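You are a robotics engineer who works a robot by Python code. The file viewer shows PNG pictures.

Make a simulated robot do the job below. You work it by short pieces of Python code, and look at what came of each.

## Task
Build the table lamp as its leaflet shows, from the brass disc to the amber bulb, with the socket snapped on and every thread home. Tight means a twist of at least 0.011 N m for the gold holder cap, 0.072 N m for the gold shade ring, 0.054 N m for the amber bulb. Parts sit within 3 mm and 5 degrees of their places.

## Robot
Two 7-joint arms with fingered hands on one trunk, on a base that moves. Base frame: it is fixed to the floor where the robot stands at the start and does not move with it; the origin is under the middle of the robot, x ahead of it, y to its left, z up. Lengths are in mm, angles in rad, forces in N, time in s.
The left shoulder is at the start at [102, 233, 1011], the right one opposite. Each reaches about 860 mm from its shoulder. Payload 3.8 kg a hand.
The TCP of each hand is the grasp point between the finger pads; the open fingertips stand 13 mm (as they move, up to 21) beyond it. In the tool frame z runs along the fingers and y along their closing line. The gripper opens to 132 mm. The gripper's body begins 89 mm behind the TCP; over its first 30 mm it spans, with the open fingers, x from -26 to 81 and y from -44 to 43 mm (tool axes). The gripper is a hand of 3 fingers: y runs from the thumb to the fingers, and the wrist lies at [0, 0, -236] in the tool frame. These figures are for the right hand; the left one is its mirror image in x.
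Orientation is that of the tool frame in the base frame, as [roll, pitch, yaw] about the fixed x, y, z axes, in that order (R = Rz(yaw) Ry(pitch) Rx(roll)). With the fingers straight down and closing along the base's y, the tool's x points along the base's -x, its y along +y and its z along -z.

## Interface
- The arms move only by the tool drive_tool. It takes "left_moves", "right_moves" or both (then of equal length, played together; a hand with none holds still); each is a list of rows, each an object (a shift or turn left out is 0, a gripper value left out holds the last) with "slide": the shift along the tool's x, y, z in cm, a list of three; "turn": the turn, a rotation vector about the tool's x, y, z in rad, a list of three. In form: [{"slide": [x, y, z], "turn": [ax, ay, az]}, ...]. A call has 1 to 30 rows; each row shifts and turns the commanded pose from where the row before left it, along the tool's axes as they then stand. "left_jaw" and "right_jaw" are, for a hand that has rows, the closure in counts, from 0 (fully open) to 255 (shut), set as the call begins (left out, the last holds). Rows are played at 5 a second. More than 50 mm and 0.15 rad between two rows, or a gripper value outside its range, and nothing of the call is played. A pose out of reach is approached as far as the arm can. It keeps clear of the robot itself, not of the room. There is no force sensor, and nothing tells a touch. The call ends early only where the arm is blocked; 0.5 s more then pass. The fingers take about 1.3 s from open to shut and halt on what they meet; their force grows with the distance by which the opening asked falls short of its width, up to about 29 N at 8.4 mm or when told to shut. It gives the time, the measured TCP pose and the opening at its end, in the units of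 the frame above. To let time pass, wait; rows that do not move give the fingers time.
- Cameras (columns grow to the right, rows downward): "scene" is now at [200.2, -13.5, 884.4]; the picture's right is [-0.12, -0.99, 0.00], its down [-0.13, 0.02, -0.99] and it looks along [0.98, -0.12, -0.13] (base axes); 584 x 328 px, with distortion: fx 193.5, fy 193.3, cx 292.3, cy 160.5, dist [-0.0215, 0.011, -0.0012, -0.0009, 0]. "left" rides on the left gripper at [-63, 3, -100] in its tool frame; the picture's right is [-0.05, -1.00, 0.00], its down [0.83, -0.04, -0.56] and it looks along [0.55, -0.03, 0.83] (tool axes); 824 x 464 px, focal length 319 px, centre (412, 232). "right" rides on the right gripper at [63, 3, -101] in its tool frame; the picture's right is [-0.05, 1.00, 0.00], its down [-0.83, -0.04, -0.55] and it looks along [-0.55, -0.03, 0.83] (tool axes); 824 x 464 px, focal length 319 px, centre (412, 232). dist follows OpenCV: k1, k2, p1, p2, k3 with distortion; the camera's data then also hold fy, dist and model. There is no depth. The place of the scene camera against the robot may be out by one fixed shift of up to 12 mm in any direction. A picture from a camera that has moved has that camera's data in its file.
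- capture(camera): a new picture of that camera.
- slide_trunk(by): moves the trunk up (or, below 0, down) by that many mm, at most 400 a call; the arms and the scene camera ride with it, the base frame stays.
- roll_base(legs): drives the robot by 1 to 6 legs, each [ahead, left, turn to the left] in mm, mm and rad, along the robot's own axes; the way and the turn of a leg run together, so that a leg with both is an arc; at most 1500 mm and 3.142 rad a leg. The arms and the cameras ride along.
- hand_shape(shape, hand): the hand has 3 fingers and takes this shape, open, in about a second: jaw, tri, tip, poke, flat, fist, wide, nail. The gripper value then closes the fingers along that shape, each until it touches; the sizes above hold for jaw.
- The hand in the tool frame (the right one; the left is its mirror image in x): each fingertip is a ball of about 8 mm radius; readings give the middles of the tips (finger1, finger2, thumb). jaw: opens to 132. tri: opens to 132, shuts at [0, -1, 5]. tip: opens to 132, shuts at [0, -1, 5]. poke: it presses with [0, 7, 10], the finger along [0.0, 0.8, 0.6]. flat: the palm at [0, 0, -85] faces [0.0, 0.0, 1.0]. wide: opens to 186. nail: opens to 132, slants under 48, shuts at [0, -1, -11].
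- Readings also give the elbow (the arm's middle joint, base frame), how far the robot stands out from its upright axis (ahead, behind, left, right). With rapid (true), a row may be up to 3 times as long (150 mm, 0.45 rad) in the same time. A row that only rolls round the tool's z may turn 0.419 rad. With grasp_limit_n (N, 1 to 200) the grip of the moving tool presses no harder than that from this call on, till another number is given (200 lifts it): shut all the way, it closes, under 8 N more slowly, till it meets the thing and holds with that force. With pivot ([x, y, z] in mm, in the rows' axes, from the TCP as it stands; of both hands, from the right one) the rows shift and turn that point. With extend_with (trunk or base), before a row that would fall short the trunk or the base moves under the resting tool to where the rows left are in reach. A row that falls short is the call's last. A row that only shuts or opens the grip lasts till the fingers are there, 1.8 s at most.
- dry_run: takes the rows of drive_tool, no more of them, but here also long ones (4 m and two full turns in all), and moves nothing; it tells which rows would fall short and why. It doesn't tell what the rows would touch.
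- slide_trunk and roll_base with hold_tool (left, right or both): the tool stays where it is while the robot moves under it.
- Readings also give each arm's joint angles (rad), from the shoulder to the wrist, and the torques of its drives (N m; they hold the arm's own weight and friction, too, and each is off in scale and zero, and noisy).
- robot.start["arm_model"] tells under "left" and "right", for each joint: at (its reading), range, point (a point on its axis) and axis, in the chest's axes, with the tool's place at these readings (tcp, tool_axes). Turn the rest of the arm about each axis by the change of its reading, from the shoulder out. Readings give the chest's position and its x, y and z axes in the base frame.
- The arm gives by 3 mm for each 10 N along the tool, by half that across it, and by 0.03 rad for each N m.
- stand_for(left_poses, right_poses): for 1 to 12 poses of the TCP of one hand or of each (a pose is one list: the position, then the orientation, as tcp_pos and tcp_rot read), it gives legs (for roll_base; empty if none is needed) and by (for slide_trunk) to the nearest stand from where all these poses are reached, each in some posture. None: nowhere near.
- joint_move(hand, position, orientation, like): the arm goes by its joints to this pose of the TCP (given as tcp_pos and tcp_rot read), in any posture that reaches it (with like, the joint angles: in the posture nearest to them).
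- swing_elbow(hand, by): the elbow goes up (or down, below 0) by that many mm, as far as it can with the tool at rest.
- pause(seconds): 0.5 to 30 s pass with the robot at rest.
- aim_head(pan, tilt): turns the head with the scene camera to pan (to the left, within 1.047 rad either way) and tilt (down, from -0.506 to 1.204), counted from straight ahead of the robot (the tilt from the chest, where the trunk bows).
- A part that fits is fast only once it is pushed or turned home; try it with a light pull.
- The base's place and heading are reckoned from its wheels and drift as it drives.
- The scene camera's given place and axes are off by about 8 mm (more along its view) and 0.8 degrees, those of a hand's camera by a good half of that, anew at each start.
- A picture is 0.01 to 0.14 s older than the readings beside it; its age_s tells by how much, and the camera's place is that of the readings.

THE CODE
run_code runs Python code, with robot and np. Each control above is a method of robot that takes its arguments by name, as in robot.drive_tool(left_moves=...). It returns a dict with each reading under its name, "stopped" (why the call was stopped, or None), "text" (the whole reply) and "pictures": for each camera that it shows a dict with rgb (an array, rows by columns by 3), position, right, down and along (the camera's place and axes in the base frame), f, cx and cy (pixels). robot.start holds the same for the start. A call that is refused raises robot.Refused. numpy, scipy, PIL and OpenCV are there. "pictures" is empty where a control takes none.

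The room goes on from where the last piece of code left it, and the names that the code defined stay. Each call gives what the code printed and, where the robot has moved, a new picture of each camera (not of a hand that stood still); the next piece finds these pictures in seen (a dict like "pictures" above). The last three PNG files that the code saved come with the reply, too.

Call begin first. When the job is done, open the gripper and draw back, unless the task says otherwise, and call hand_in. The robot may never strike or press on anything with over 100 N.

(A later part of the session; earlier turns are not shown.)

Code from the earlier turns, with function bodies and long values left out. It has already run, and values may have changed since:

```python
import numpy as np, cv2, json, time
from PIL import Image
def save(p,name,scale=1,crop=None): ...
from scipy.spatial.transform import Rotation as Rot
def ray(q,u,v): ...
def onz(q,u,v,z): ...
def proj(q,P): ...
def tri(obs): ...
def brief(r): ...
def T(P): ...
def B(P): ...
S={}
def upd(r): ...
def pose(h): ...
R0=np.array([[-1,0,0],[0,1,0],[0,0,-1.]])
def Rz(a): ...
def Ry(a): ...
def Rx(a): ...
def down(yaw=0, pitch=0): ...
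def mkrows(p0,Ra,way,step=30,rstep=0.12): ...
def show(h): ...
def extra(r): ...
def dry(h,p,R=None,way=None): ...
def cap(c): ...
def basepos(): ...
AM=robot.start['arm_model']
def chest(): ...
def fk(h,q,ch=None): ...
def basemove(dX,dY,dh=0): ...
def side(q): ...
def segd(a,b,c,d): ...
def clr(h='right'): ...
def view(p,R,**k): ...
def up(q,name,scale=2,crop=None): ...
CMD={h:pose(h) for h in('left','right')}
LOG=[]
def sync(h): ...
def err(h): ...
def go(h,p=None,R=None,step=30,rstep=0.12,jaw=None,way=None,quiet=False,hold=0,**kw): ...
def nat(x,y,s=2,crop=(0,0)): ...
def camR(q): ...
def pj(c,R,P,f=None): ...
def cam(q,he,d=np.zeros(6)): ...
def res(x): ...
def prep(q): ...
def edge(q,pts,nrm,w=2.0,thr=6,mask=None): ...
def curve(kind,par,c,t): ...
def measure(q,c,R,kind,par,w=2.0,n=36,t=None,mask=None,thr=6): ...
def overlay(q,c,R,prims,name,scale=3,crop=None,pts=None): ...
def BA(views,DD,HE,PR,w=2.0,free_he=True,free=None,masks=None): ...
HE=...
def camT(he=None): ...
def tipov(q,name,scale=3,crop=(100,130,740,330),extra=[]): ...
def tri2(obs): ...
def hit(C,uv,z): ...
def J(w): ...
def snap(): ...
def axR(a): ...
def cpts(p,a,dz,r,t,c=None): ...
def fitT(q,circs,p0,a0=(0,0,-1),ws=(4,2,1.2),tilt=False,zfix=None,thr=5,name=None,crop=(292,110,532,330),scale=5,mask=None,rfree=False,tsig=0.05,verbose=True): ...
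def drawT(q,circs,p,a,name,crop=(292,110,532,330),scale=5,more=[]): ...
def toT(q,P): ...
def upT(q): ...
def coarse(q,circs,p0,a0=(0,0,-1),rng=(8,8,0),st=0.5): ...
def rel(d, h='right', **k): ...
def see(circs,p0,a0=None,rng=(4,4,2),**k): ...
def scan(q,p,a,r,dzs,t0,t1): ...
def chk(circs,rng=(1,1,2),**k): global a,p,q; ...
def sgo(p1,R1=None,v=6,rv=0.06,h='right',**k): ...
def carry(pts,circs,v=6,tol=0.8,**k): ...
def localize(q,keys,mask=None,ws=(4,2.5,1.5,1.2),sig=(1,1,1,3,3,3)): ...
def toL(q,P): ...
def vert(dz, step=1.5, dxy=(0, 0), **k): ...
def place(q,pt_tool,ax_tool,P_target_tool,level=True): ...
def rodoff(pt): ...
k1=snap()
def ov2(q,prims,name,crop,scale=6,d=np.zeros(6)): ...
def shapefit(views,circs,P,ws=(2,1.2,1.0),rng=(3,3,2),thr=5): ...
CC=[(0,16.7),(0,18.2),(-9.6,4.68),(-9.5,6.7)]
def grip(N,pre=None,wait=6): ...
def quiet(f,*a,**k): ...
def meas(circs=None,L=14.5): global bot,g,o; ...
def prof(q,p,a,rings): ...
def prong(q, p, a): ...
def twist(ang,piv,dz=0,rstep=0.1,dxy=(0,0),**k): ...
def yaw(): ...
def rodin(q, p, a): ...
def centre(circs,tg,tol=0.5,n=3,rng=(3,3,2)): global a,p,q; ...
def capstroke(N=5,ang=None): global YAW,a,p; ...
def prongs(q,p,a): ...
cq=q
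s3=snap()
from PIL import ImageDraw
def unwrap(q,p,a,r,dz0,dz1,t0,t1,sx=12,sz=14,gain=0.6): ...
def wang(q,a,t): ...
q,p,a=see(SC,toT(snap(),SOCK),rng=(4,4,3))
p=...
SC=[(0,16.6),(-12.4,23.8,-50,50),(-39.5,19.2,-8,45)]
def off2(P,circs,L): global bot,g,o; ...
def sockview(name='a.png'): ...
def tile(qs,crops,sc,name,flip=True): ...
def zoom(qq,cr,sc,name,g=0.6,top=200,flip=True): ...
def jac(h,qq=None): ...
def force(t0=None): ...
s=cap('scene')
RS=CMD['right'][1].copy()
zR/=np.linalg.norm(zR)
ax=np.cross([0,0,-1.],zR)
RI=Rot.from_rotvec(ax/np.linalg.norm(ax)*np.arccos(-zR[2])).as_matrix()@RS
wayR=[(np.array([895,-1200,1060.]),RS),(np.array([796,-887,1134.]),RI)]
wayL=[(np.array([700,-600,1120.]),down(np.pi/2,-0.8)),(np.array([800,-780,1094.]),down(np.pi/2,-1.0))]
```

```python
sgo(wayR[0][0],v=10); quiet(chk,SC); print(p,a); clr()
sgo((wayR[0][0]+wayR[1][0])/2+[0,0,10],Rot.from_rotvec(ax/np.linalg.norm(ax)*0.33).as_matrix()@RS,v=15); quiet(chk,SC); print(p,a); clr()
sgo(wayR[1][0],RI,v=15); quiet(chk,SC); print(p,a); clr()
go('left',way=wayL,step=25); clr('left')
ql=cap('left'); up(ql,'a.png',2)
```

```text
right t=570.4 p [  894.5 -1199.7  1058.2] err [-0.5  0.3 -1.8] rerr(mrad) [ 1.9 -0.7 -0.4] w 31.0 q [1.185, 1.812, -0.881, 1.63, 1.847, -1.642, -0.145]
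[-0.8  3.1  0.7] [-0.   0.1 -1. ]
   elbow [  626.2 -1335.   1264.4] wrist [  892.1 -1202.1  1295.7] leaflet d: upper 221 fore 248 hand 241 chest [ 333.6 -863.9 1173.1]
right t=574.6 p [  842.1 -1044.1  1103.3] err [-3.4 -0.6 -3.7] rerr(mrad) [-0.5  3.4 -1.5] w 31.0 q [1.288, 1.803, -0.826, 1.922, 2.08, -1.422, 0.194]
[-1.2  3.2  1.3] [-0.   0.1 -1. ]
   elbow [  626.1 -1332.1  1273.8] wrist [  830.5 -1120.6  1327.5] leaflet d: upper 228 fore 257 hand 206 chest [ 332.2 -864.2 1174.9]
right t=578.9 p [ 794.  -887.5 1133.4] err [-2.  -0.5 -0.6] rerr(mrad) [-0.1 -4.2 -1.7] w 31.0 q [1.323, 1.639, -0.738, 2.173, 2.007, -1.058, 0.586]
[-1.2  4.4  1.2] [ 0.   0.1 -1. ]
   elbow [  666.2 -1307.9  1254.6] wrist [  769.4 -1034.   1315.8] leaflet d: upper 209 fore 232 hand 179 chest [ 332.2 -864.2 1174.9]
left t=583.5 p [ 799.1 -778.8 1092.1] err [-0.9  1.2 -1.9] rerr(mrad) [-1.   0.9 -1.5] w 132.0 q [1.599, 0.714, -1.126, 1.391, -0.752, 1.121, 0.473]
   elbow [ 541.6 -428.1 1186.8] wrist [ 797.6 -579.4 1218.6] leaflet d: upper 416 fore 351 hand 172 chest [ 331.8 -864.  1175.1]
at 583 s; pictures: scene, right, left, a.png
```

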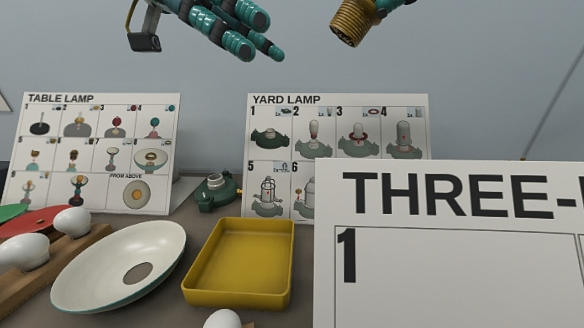

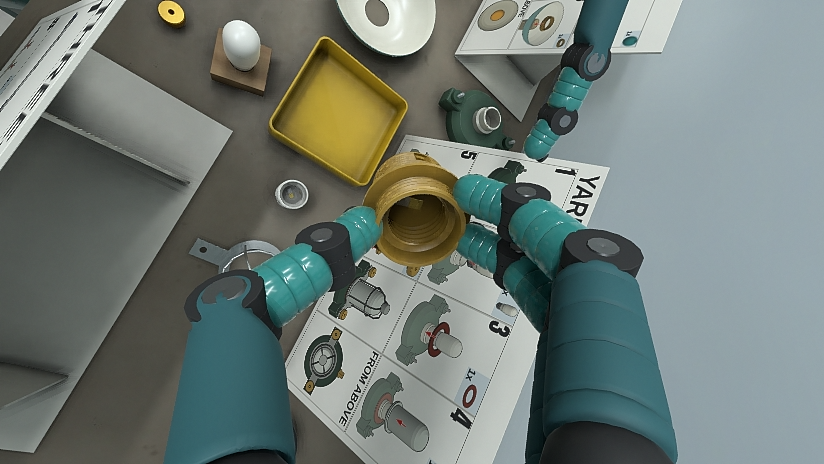

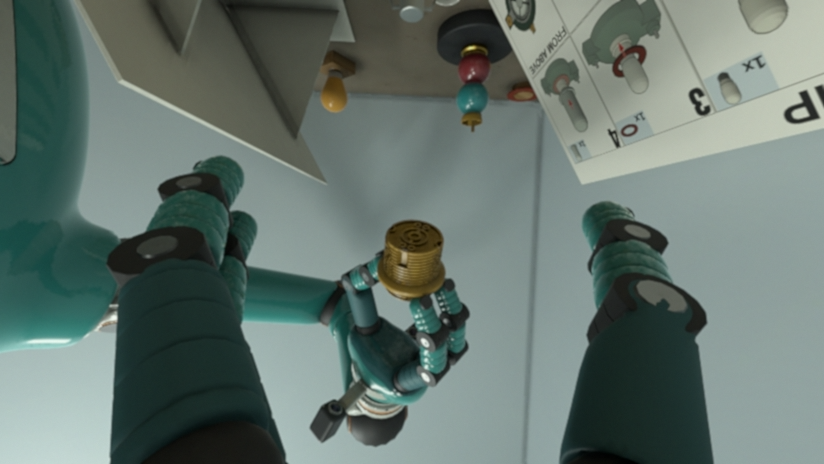

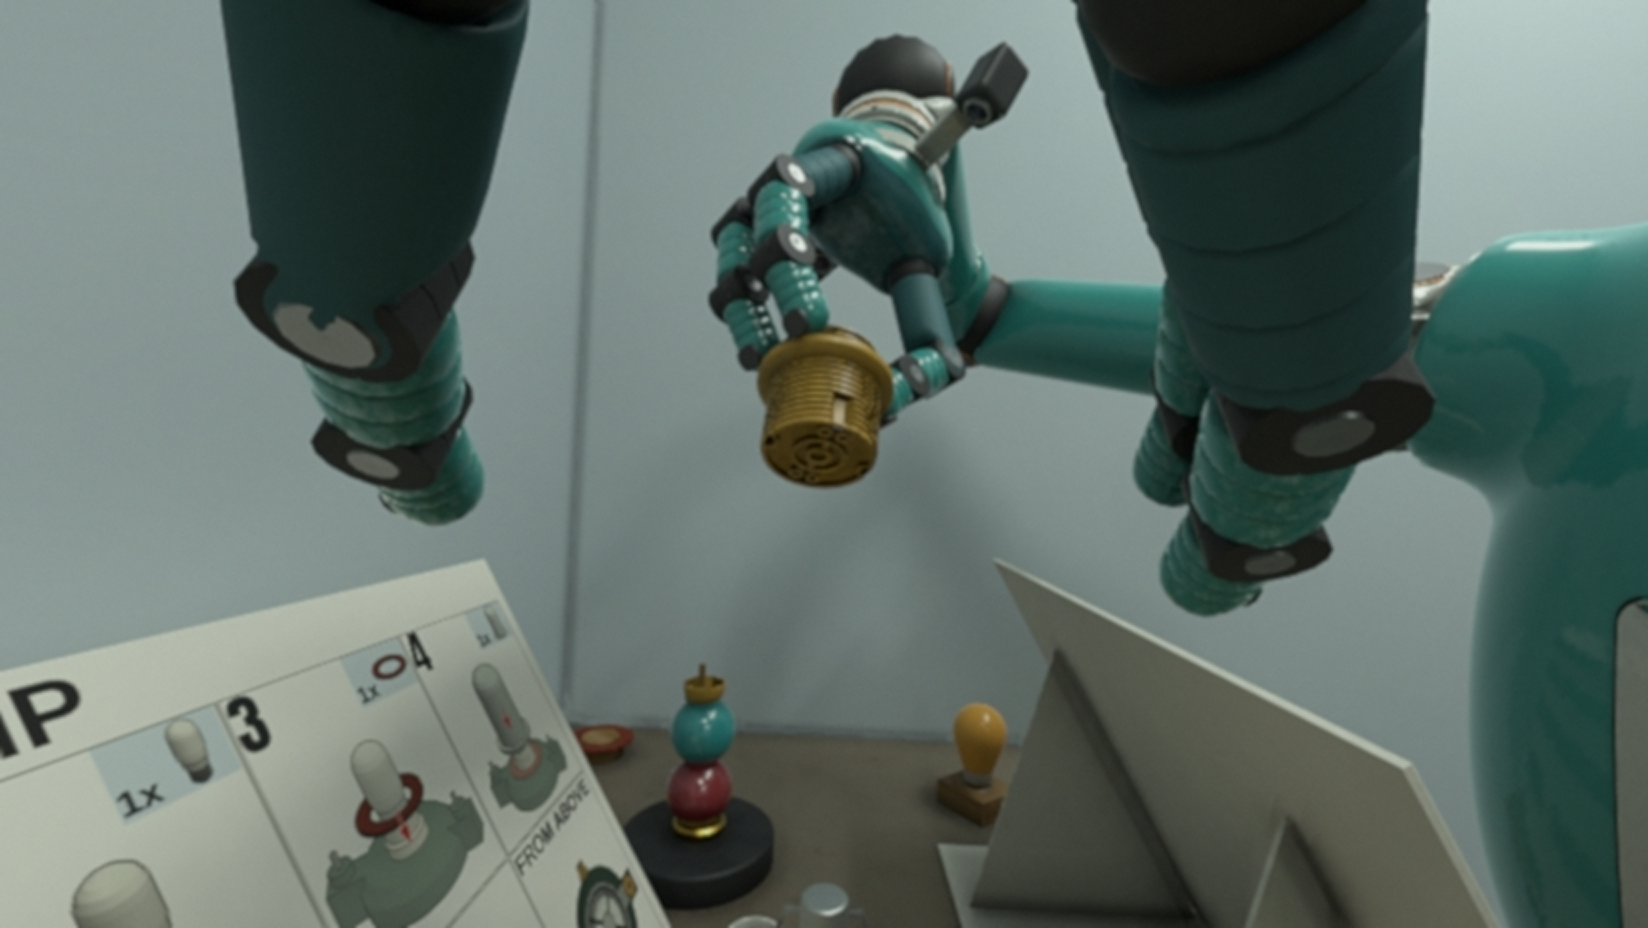

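```python
go('left',[796,-848,1075.],step=12); 
ims=[cap('left') for i in range(5)]; ql=ims[-1]; ql['rgb']=np.mean([x['rgb'] for x in ims],0).astype(np.uint8); ql['tp'],ql['tR']=pose('left')
up(ql,'a.png',2); zoom(ql,(330,90,490,250),7,'b.png',0.6,170); U1=ql; U1['r']=snap(); quiet(chk,SC); U1['pa']=(p.copy(),a.copy()); np.set_printoptions(precision=3); print(p,a)
```

```text
left t=585.2 p [ 797.2 -847.8 1074.8] err [ 1.2  0.2 -0.2] rerr(mrad) [-1.   0.9 -1.5] w 132.0 q [1.623, 0.595, -1.173, 1.414, -0.81, 0.99, 0.552]
[-1.171  3.999  1.255] [ 0.01   0.114 -0.993]
at 585 s; pictures: scene, left, a.png, b.png
```

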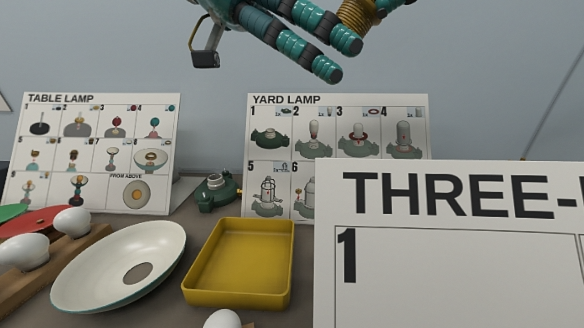

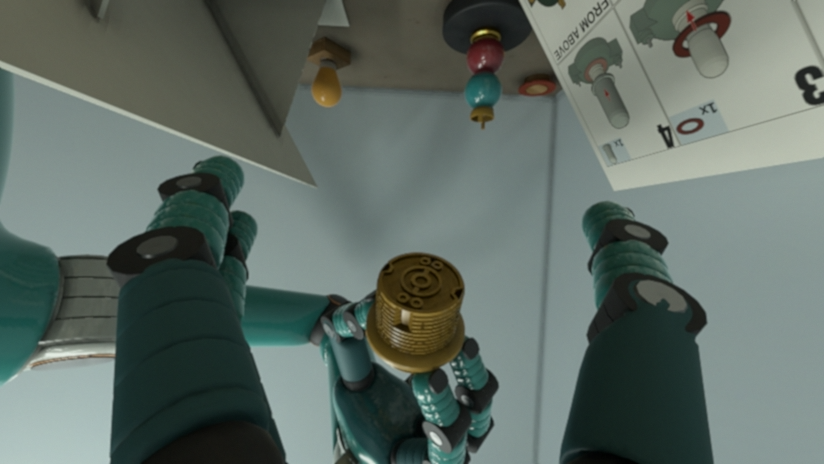

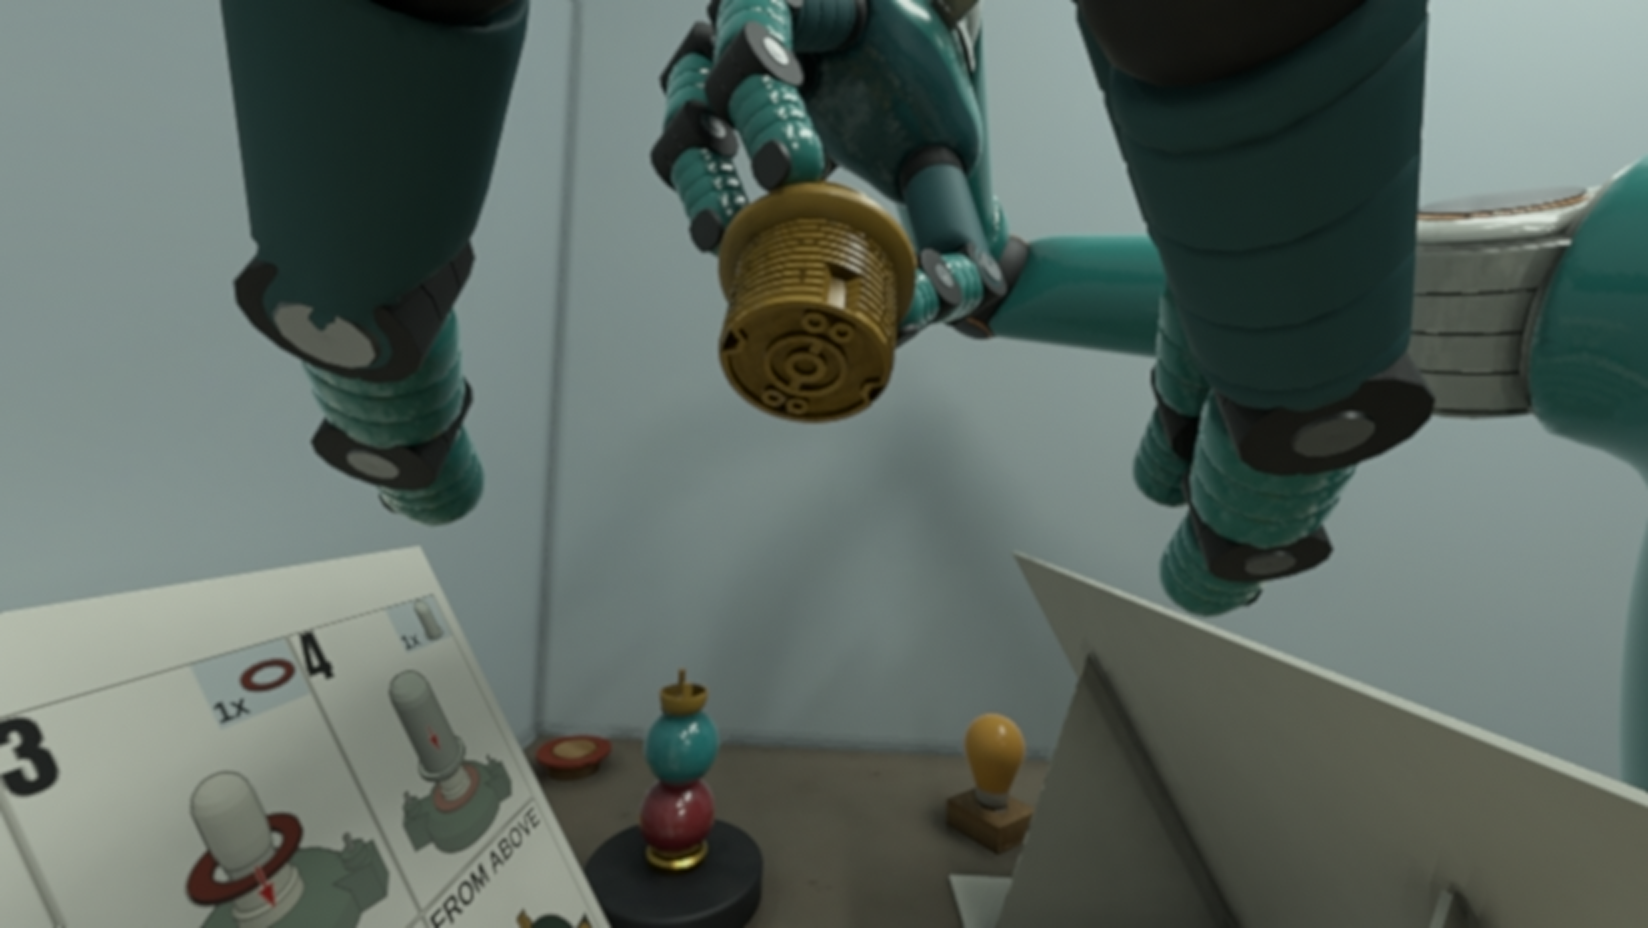

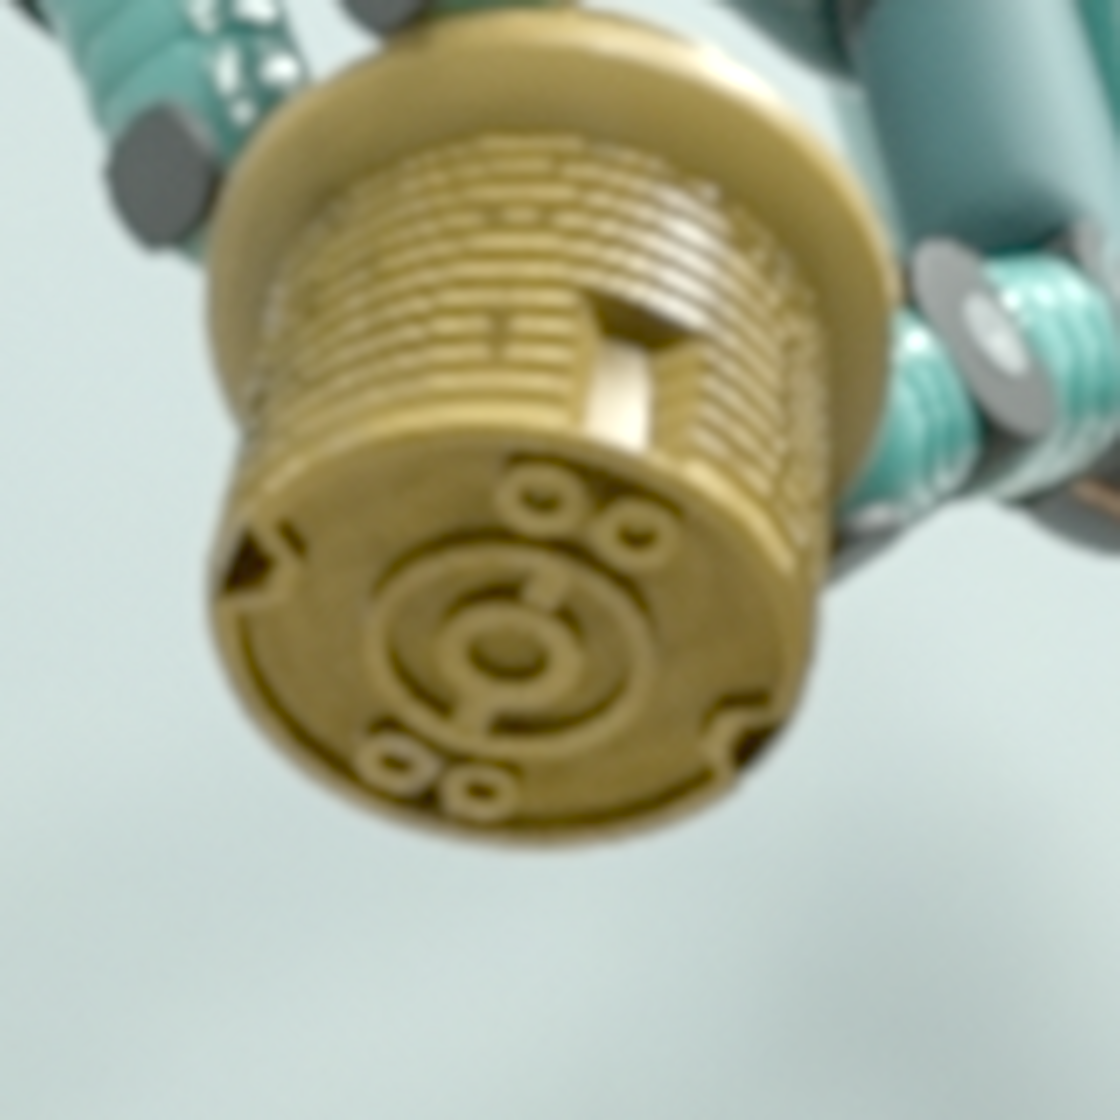

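```python
go('left',way=[(np.array([790,-740,1100.]),down(np.pi/2,-1.0))],step=20,quiet=True)
go('right',jaw=255,grasp_limit_n=15,quiet=True,hold=1); quiet(chk,SC); print(p,a)
sgo([810,-1090,1090],Rot.from_rotvec(ax/np.linalg.norm(ax)*0.1).as_matrix()@RS,v=15); quiet(chk,SC); print(p,a); clr()
go('left',way=[(np.array([700,-600,1120.]),down(np.pi/2,-0.8))],step=30,quiet=True)
for l in LOG[-60:]:
    if l[0]=='right' and l[1][2]<900: print(np.round(l[1],1),np.round(Rot.from_matrix(l[2]@R0.T).as_euler('xyz'),2),l[4])
```

```text
[-1.035  3.388  1.136] [ 0.005  0.098 -0.995]
right t=592.7 p [  809.686 -1091.346  1090.4  ] err [-0.314 -1.346  0.4  ] rerr(mrad) [ 1.843 -1.605 -0.492] w 30.2 q [1.265, 1.866, -0.813, 2.032, 2.002, -1.571, 0.243]
[-0.814  3.028  1.011] [ 0.008  0.08  -0.997]
   elbow [  608.79  -1339.354  1282.929] wrist [  803.062 -1115.923  1324.524] leaflet d: upper 236 fore 265 hand 168 chest [ 331.85 -864.31 1175.3 ]
[  790. -1115.   890.] [ 0.    0.   -3.14] [0.967, 1.77, -1.082, 2.185, 1.578, -1.192, 2.632]
[  800. -1112.   845.] [ 0.   -0.3  -3.14] [0.981, 1.52, -1.124, 1.815, 1.765, -1.401, 2.409]
[  750. -1115.   860.] [ 0.    0.   -3.14] [0.864, 1.796, -1.105, 2.299, 1.468, -1.089, 2.724]
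[  745.5 -1108.7   825. ] [0.   0.   3.08] [0.808, 1.705, -1.138, 2.271, 1.34, -1.061, 2.866]
[  745.1 -1108.6   803.6] [0.   0.   3.08] [0.773, 1.658, -1.157, 2.244, 1.274, -1.04, 2.889]
[  746.6 -1109.3   803.4] [0.   0.   3.08] [0.775, 1.655, -1.155, 2.238, 1.279, -1.042, 2.883]
[  746.6 -1109.3   803.4] [0.   0.   3.08] [0.775, 1.655, -1.155, 2.238, 1.279, -1.042, 2.883]
[  746.6 -1109.3   803.4] [0.   0.   3.08] [0.777, 1.656, -1.155, 2.239, 1.279, -1.045, 2.883]
[  746.6 -1109.3   811.4] [0.   0.   3.08] [0.784, 1.674, -1.145, 2.248, 1.302, -1.047, 2.875]
[  760. -1115.   870.] [0.   0.   3.08] [0.859, 1.792, -1.065, 2.272, 1.496, -1.114, 2.773]
at 594 s; pictures: scene, right, left
```

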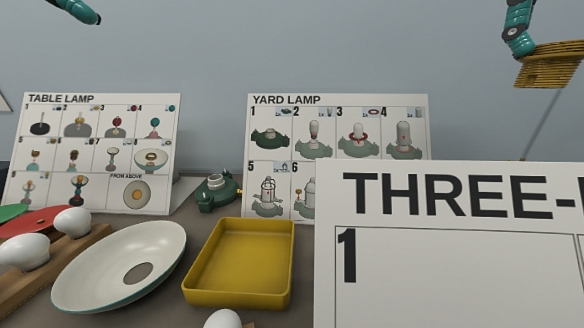

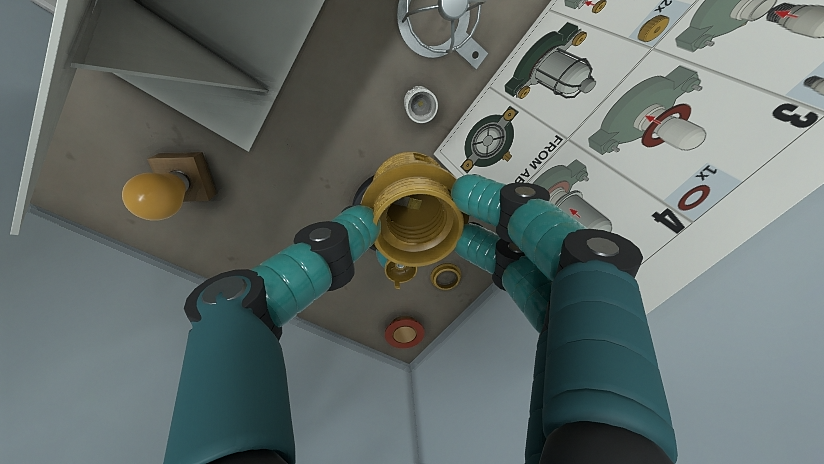

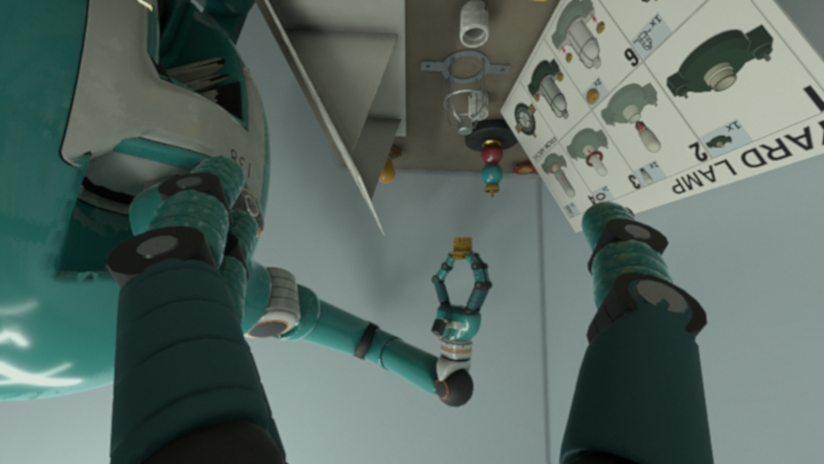

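```python
np.set_printoptions(precision=1)
def level(yaw,a):  # tool rotation that makes the in-hand axis a point straight up
    R=down(yaw); u=R@a; w=np.cross(u,[0,0,1.]); return Rot.from_rotvec(w/np.linalg.norm(w)*np.arcsin(np.linalg.norm(w))).as_matrix()@R
go('right',way=[(np.array([800,-1120,1030.]),down(-2.0)),(np.array([790,-1130,975.]),down(-3.1))],step=15,rstep=0.1); quiet(chk,SC); print(p,np.round(a,3).tolist()); clr()
sgo([762,-1115,870],level(-3.1,a),v=10); quiet(chk,SC); clr()
Rl=level(-3.1,a); sgo(np.array([748,-1110,802.4+12])-Rl@p,Rl,v=7); chk(SC); print('top',q['tp']+q['tR']@p,'axis',np.round(q['tR']@a,3).tolist()); up(q,'a.png',1.5)
```

```text
right t=599.6 p [  790.6 -1128.7   974.2] err [ 0.6  1.3 -0.8] rerr(mrad) [-0.8  4.  -2.6] w 30.2 q [1.009, 1.915, -0.934, 2.176, 1.794, -1.316, 2.482]
[-1.2  3.   1.4] [0.021, 0.096, -0.995]
   elbow [  596.9 -1347.   1278.4] wrist [  789.1 -1128.7  1209.3] leaflet d: upper 236 fore 214 hand 136 chest [ 331.8 -864.2 1175.3]
right t=603.4 p [  760.5 -1114.2   870.4] err [-1.5  0.8  0.4] rerr(mrad) [ 0.6  2.9 -1.6] w 30.0 q [0.974, 1.724, -1.155, 2.288, 1.408, -1.239, 2.78]
   elbow [  637.9 -1336.2  1227.9] wrist [  756.1 -1090.4  1105.3] leaflet d: upper 197 fore 127 hand 106 chest [ 331.8 -864.2 1175.3]
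right t=606.4 p [  746.5 -1107.6   816.8] err [-2.1 -1.2  1.7] rerr(mrad) [-1.2 -0.1 -2.7] w 30.0 q [0.876, 1.618, -1.21, 2.279, 1.222, -1.185, 2.887]
  t=606.4 w=30.0 z=816.8 [-0.85, 3.41, 1.02] [0.015, 0.098, -0.995] [[11.8, 25.6, 6.5], [-11.6, 25.4, 6.0], [0.0, -21.0, 2.4]]
top [  745.9 -1111.1   816.1] axis [-0.009, -0.004, 1.0]
at 606 s; pictures: scene, right, a.png
```

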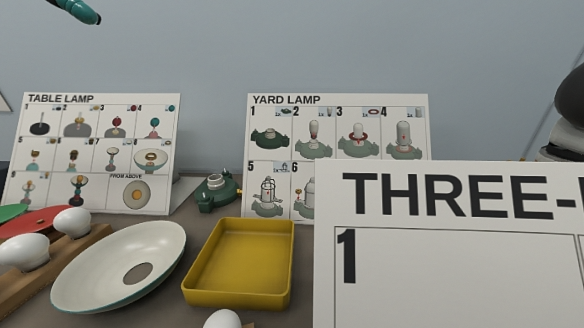

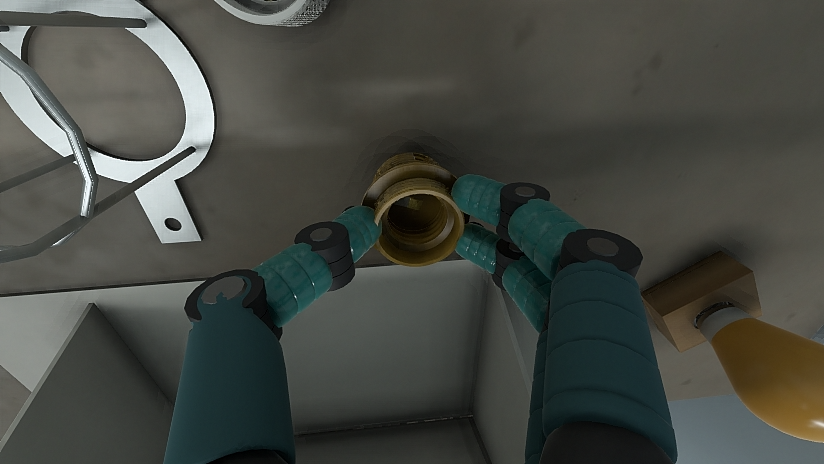

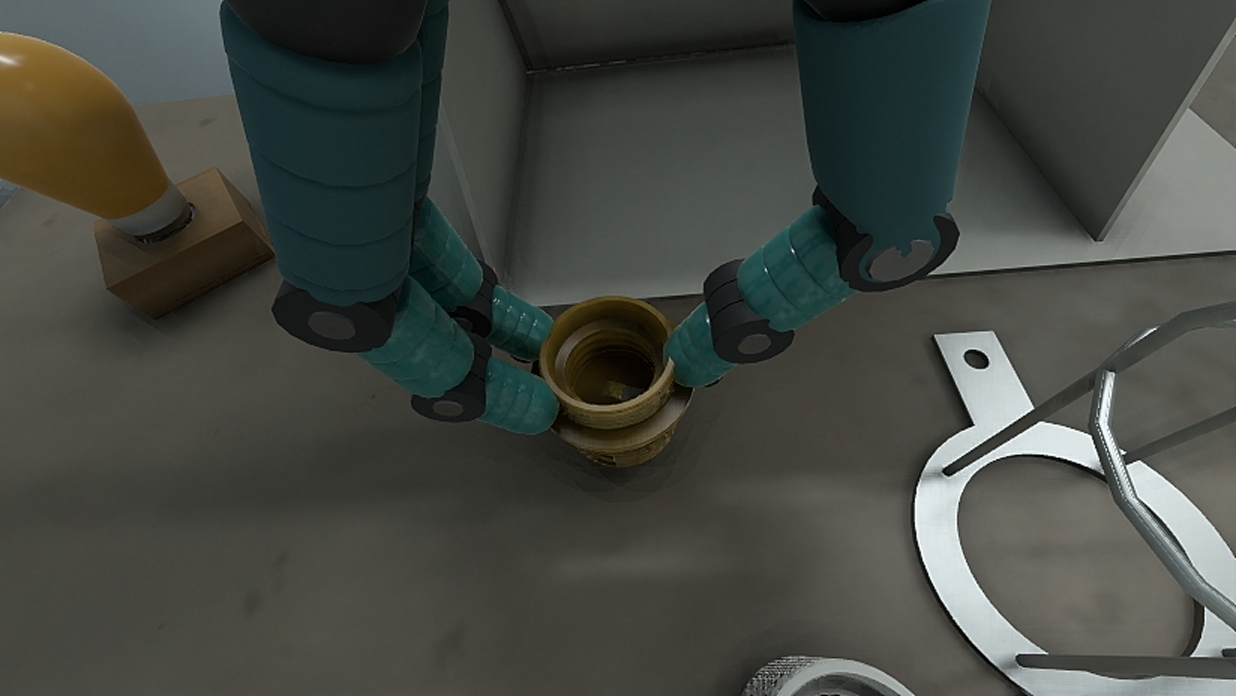

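```python
vert(-12,step=3,quiet=True); 
for i in range(3):
    vert(-1.5,quiet=True,hold=1); quiet(chk,SC); print('top',q['tp']+q['tR']@p,'dz %.1f'%(pose('right')[0][2]-CMD['right'][0][2]))
    if (q['tp']+q['tR']@p)[2]<802.6 and pose('right')[0][2]-CMD['right'][0][2]>1.5: break
go('right',jaw=J(56),grasp_limit_n=200,quiet=True,hold=2); chk(SC,rng=(2,2,2)); SW=q['tp']+q['tR']@p; print(SW)
sgo(SW+[8,0,28],down(-2.65),v=6); q=snap(); p=q['tR'].T@(SW-q['tp']); a=upT(q); chk(SC,rng=(2,2,2)); print(q['tp']+q['tR']@p); zoom(q,(350,230,490,350),8,'a.png',0.6,150); clr()
```

```text
top [  746.8 -1110.3   801.2] dz 0.8
top [  746.9 -1111.1   800.9] dz 1.6
  t=610.6 w=57.1 z=799.6 [-2.77, 5.91, 1.26] [0.042, 0.121, -0.992] [[11.6, 35.8, 5.1], [-11.9, 36.6, 5.2], [0.4, -38.2, 4.7]]
[  744.3 -1112.7   798.9]
right t=613.7 p [  751.2 -1113.9   827.3] err [-1.1 -1.2  0.4] rerr(mrad) [-4.2  2.3 -1.6] w 56.5 q [0.862, 1.712, -1.199, 2.253, 1.354, -1.051, 2.299]
  t=613.7 w=56.5 z=827.3 [-4.18, -1.64, 28.87] [0.017, 0.034, -0.999] [[11.6, 35.8, 5.1], [-11.9, 36.6, 5.2], [0.6, -37.5, 3.9]]
[  746.7 -1114.5   798.4]
   elbow [  634.2 -1341.9  1216.6] wrist [  749.7 -1113.2  1062.5] leaflet d: upper 190 fore 97 hand 97 chest [ 331.7 -865.5 1175.9]
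at 614 s; pictures: scene, right, a.png
```

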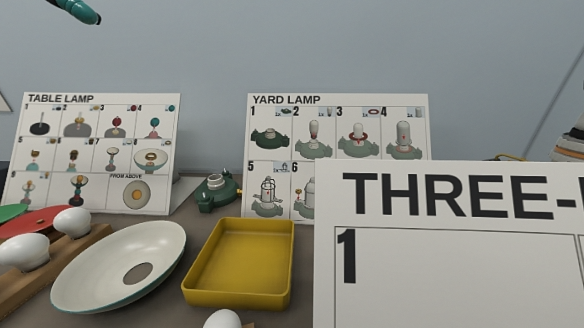

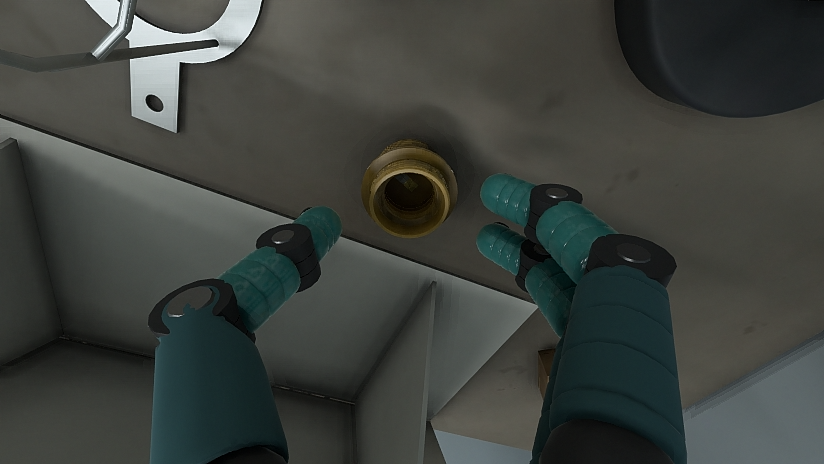

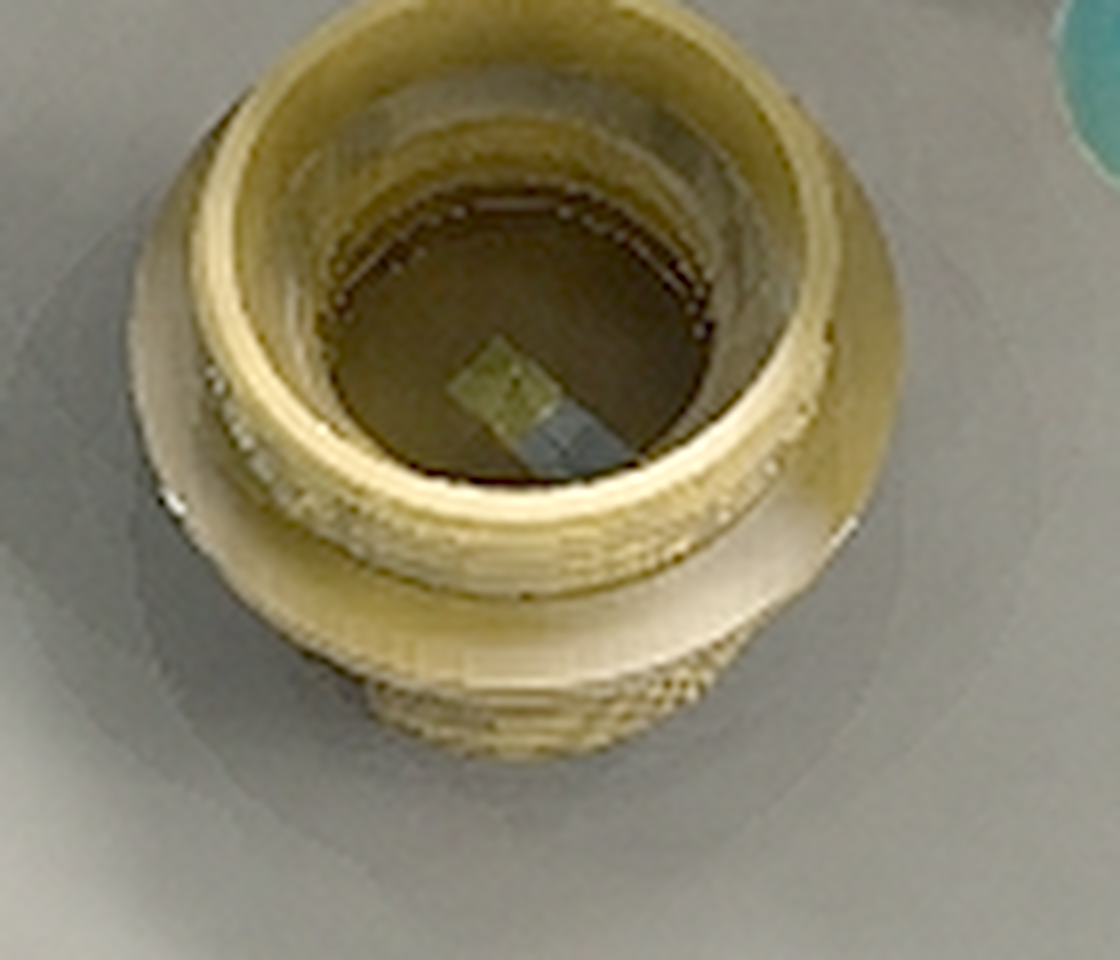

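```python
SC2=[(0,16.6),(-12.4,23.8,-100,100)]
q,p,a=see(SC2,q['tR'].T@(np.array([747,-1113,802])-q['tp']),rng=(3,3,4)); drawT(q,SC,p,a,'a.png',(350,210,490,340),7)
sgo(q['tp']+q['tR']@p+[0,0,12],down(-2.72),v=5); p=np.array([0,0,12.]); q,p,a=see(SC2,p,rng=(3,3,4)); drawT(q,SC,p,a,'b.png',(350,200,490,330),7)
```

```text
fit p [-1.98, -0.84, 24.27] axis [-0.004, 0.003, -1.0] r  [(0, 60, 0.17), (1, 28, 0.39)]
  world [  749.  -1114.2   803. ]
right t=614.9 p [  747.3 -1114.5   815.1] err [-1.7 -0.3  0.1] rerr(mrad) [-2.7  2.1  2.4] w 56.5 q [0.84, 1.696, -1.208, 2.246, 1.321, -1.035, 2.375]
  fit p [1.28, -0.86, 13.3] axis [-0.003, 0.002, -1.0] r  [(0, 59, 0.17), (1, 27, 0.32)]
  world [  748.1 -1113.2   801.8]
at 615 s; pictures: scene, right, a.png, b.png
```

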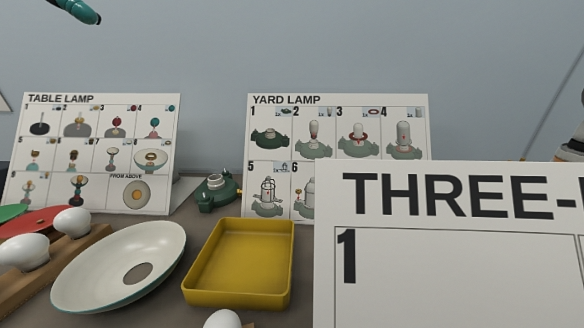

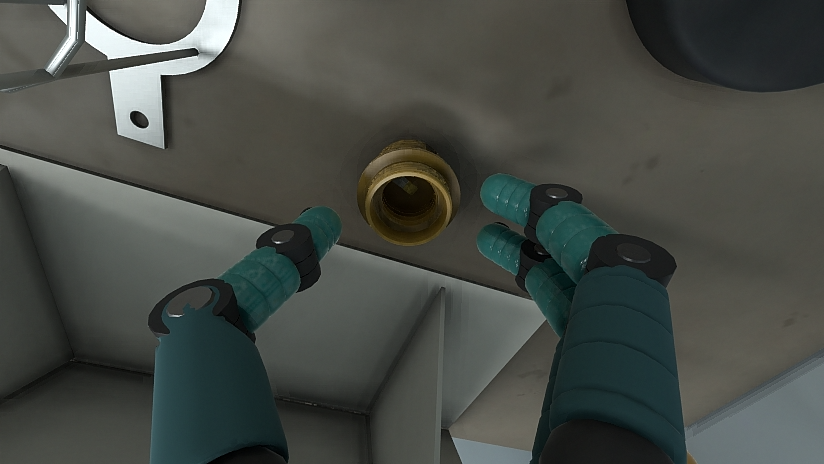

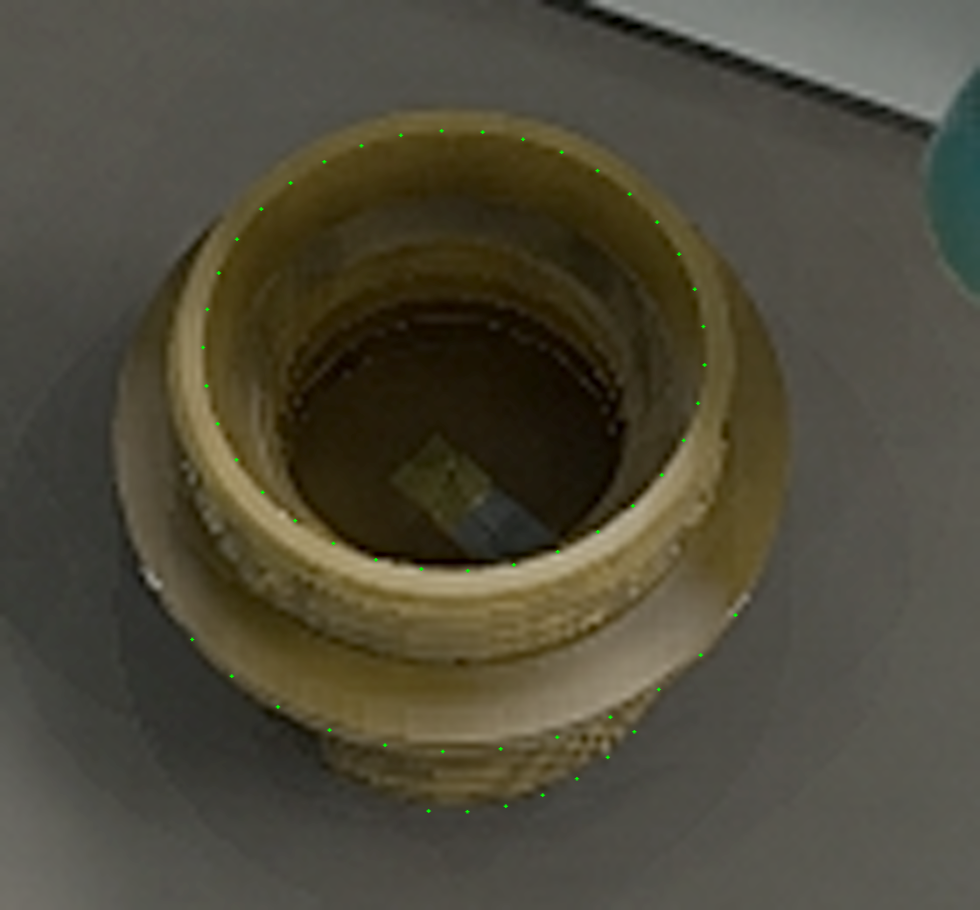

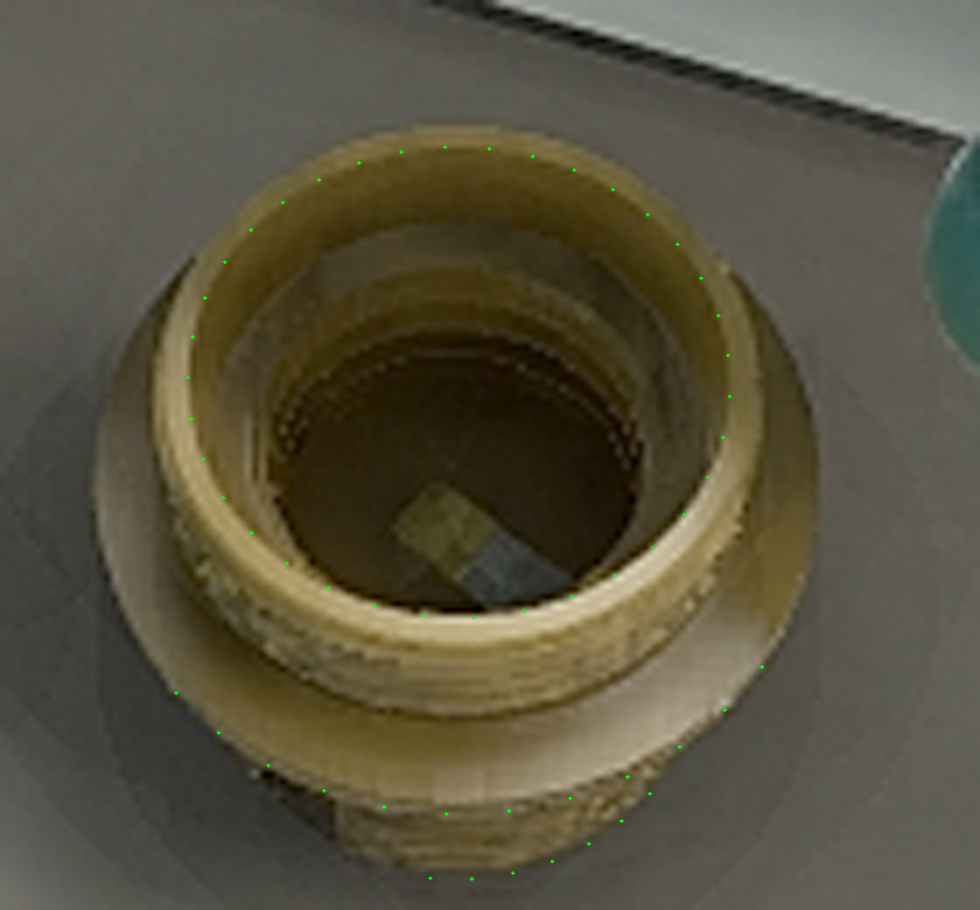

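```python
centre(SC2,np.array([-0.3,0.8,1.0]))
def avg(n=5,c='right'):
    q=snap(); q['rgb']=np.mean([q['rgb']]+[cap(c)['rgb'] for i in range(n-1)],0).astype(np.uint8); return q
q=avg(8); a=upT(q)
p1,_=fitT(q,[(0,16.6)],p,a,ws=(2,1.2)); 
p1,_=fitT(q,[(0,16.6),(-12.4,23.6,-60,60),(-44.4,20.1,-25,40)],p1,a,ws=(2,1.2),rfree=True,thr=3,name='a.png',crop=(342,190,482,330),scale=7)
print(q['tp']+q['tR']@p1); Z1=q; Z1['fit']=(p1,a)
```

```text
centred [-0.39, 1.23, 0.74]
  fit p [-0.49, 1.22, 0.89] axis [-0.003, 0.002, -1.0] r  [(0, 59, 0.21)]
  fit p [-13.38, 0.72, 20.39] axis [-0.003, 0.002, -1.0] r [19.64, 28.51, 26.28] [(0, 59, 0.21), (1, 15, 0.61), (2, 3, 0.1)]
[  735.8 -1119.1   781.5]
at 617 s; pictures: scene, right, a.png
```

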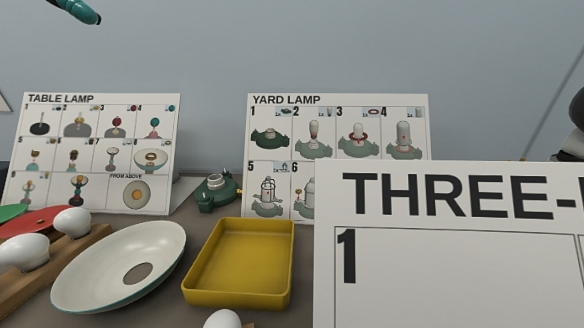

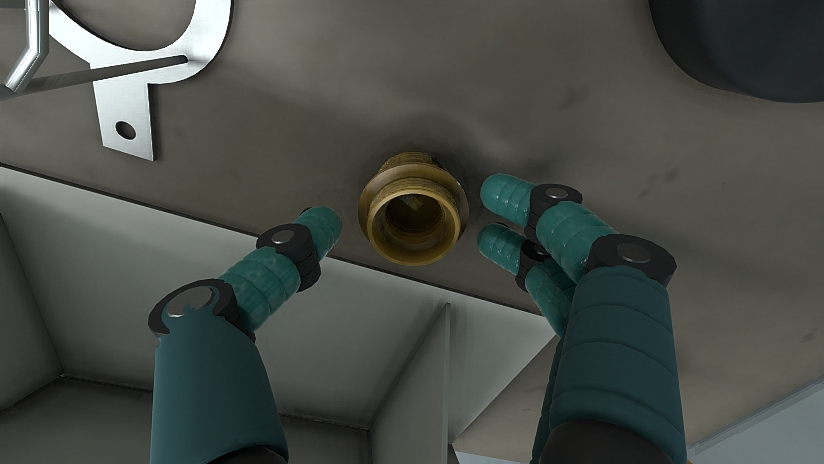

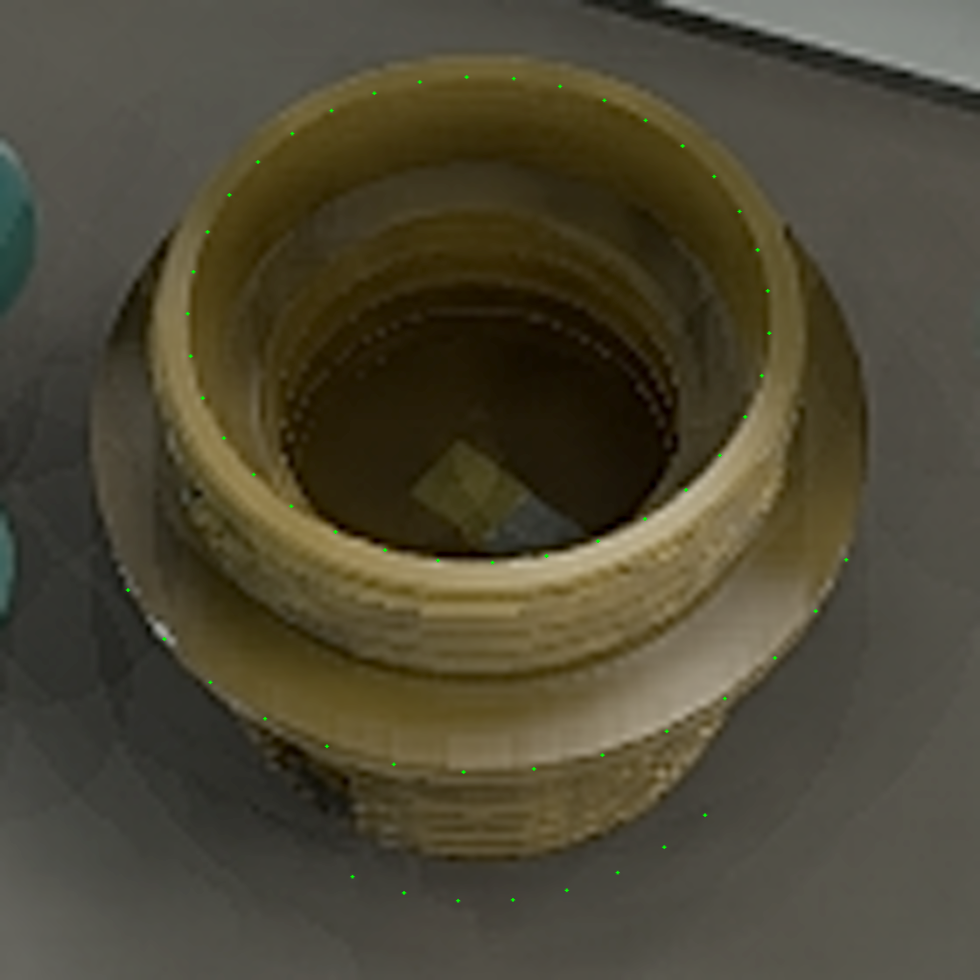

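```python
def polar(q,p,a,dz,r0,r1,t0,t1,sx=6,sr=30,gain=0.6,top=200):
    c,R=camT(); ts=np.arange(t0,t1,1/sx); rs=np.arange(r0,r1,1/sr); A=axR(a); Tt,Rr=np.meshgrid(np.radians(ts),rs)
    P=p+np.stack([Rr*np.cos(Tt),Rr*np.sin(Tt),dz+0*Rr],-1).reshape(-1,3)@A.T
    u=pj(c,R,P).reshape(*Rr.shape,2).astype(np.float32)
    im=cv2.remap(q['rgb'],u[...,0],u[...,1],cv2.INTER_CUBIC); im=(255*np.clip(im/top,0,1)**gain).astype(np.uint8)
    I=Image.fromarray(im); D=ImageDraw.Draw(I)
    for t in range(int(np.ceil(t0/10)*10),int(t1),10):
        x=(t-t0)*sx; D.line([x,0,x,8],fill=(0,255,0)); D.text((x+2,8),str(t),fill=(255,255,255))
        for r in range(int(np.ceil(r0)),int(r1)+1): D.point([x,(r-r0)*sr],fill=(0,255,0))
    for r in range(int(np.ceil(r0)),int(r1)+1):
        y=(r-r0)*sr; D.line([0,y,10,y],fill=(0,255,0)); D.text((12,y),str(r),fill=(255,255,255))
    return np.array(I)
p,a=fitT(Z1,[(0,16.6)],np.array([-0.49,1.22,0.89]),upT(Z1),ws=(1.2,)); Z1['fit']=(p,a)
Image.fromarray(np.vstack([polar(Z1,p,a,0,15,21,-120,120,top=150),polar(Z1,p,a,-12.4,18,26,-120,120,top=150),polar(Z1,p,a,-44.4,15,23,-120,120,top=150)])).save('a.png')
print(Z1['tp']+Z1['tR']@p)
```

```text
fit p [-0.49, 1.22, 0.89] axis [-0.003, 0.002, -1.0] r  [(0, 59, 0.21)]
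[  747.8 -1114.2   800.9]
at 617 s; pictures: a.png
```

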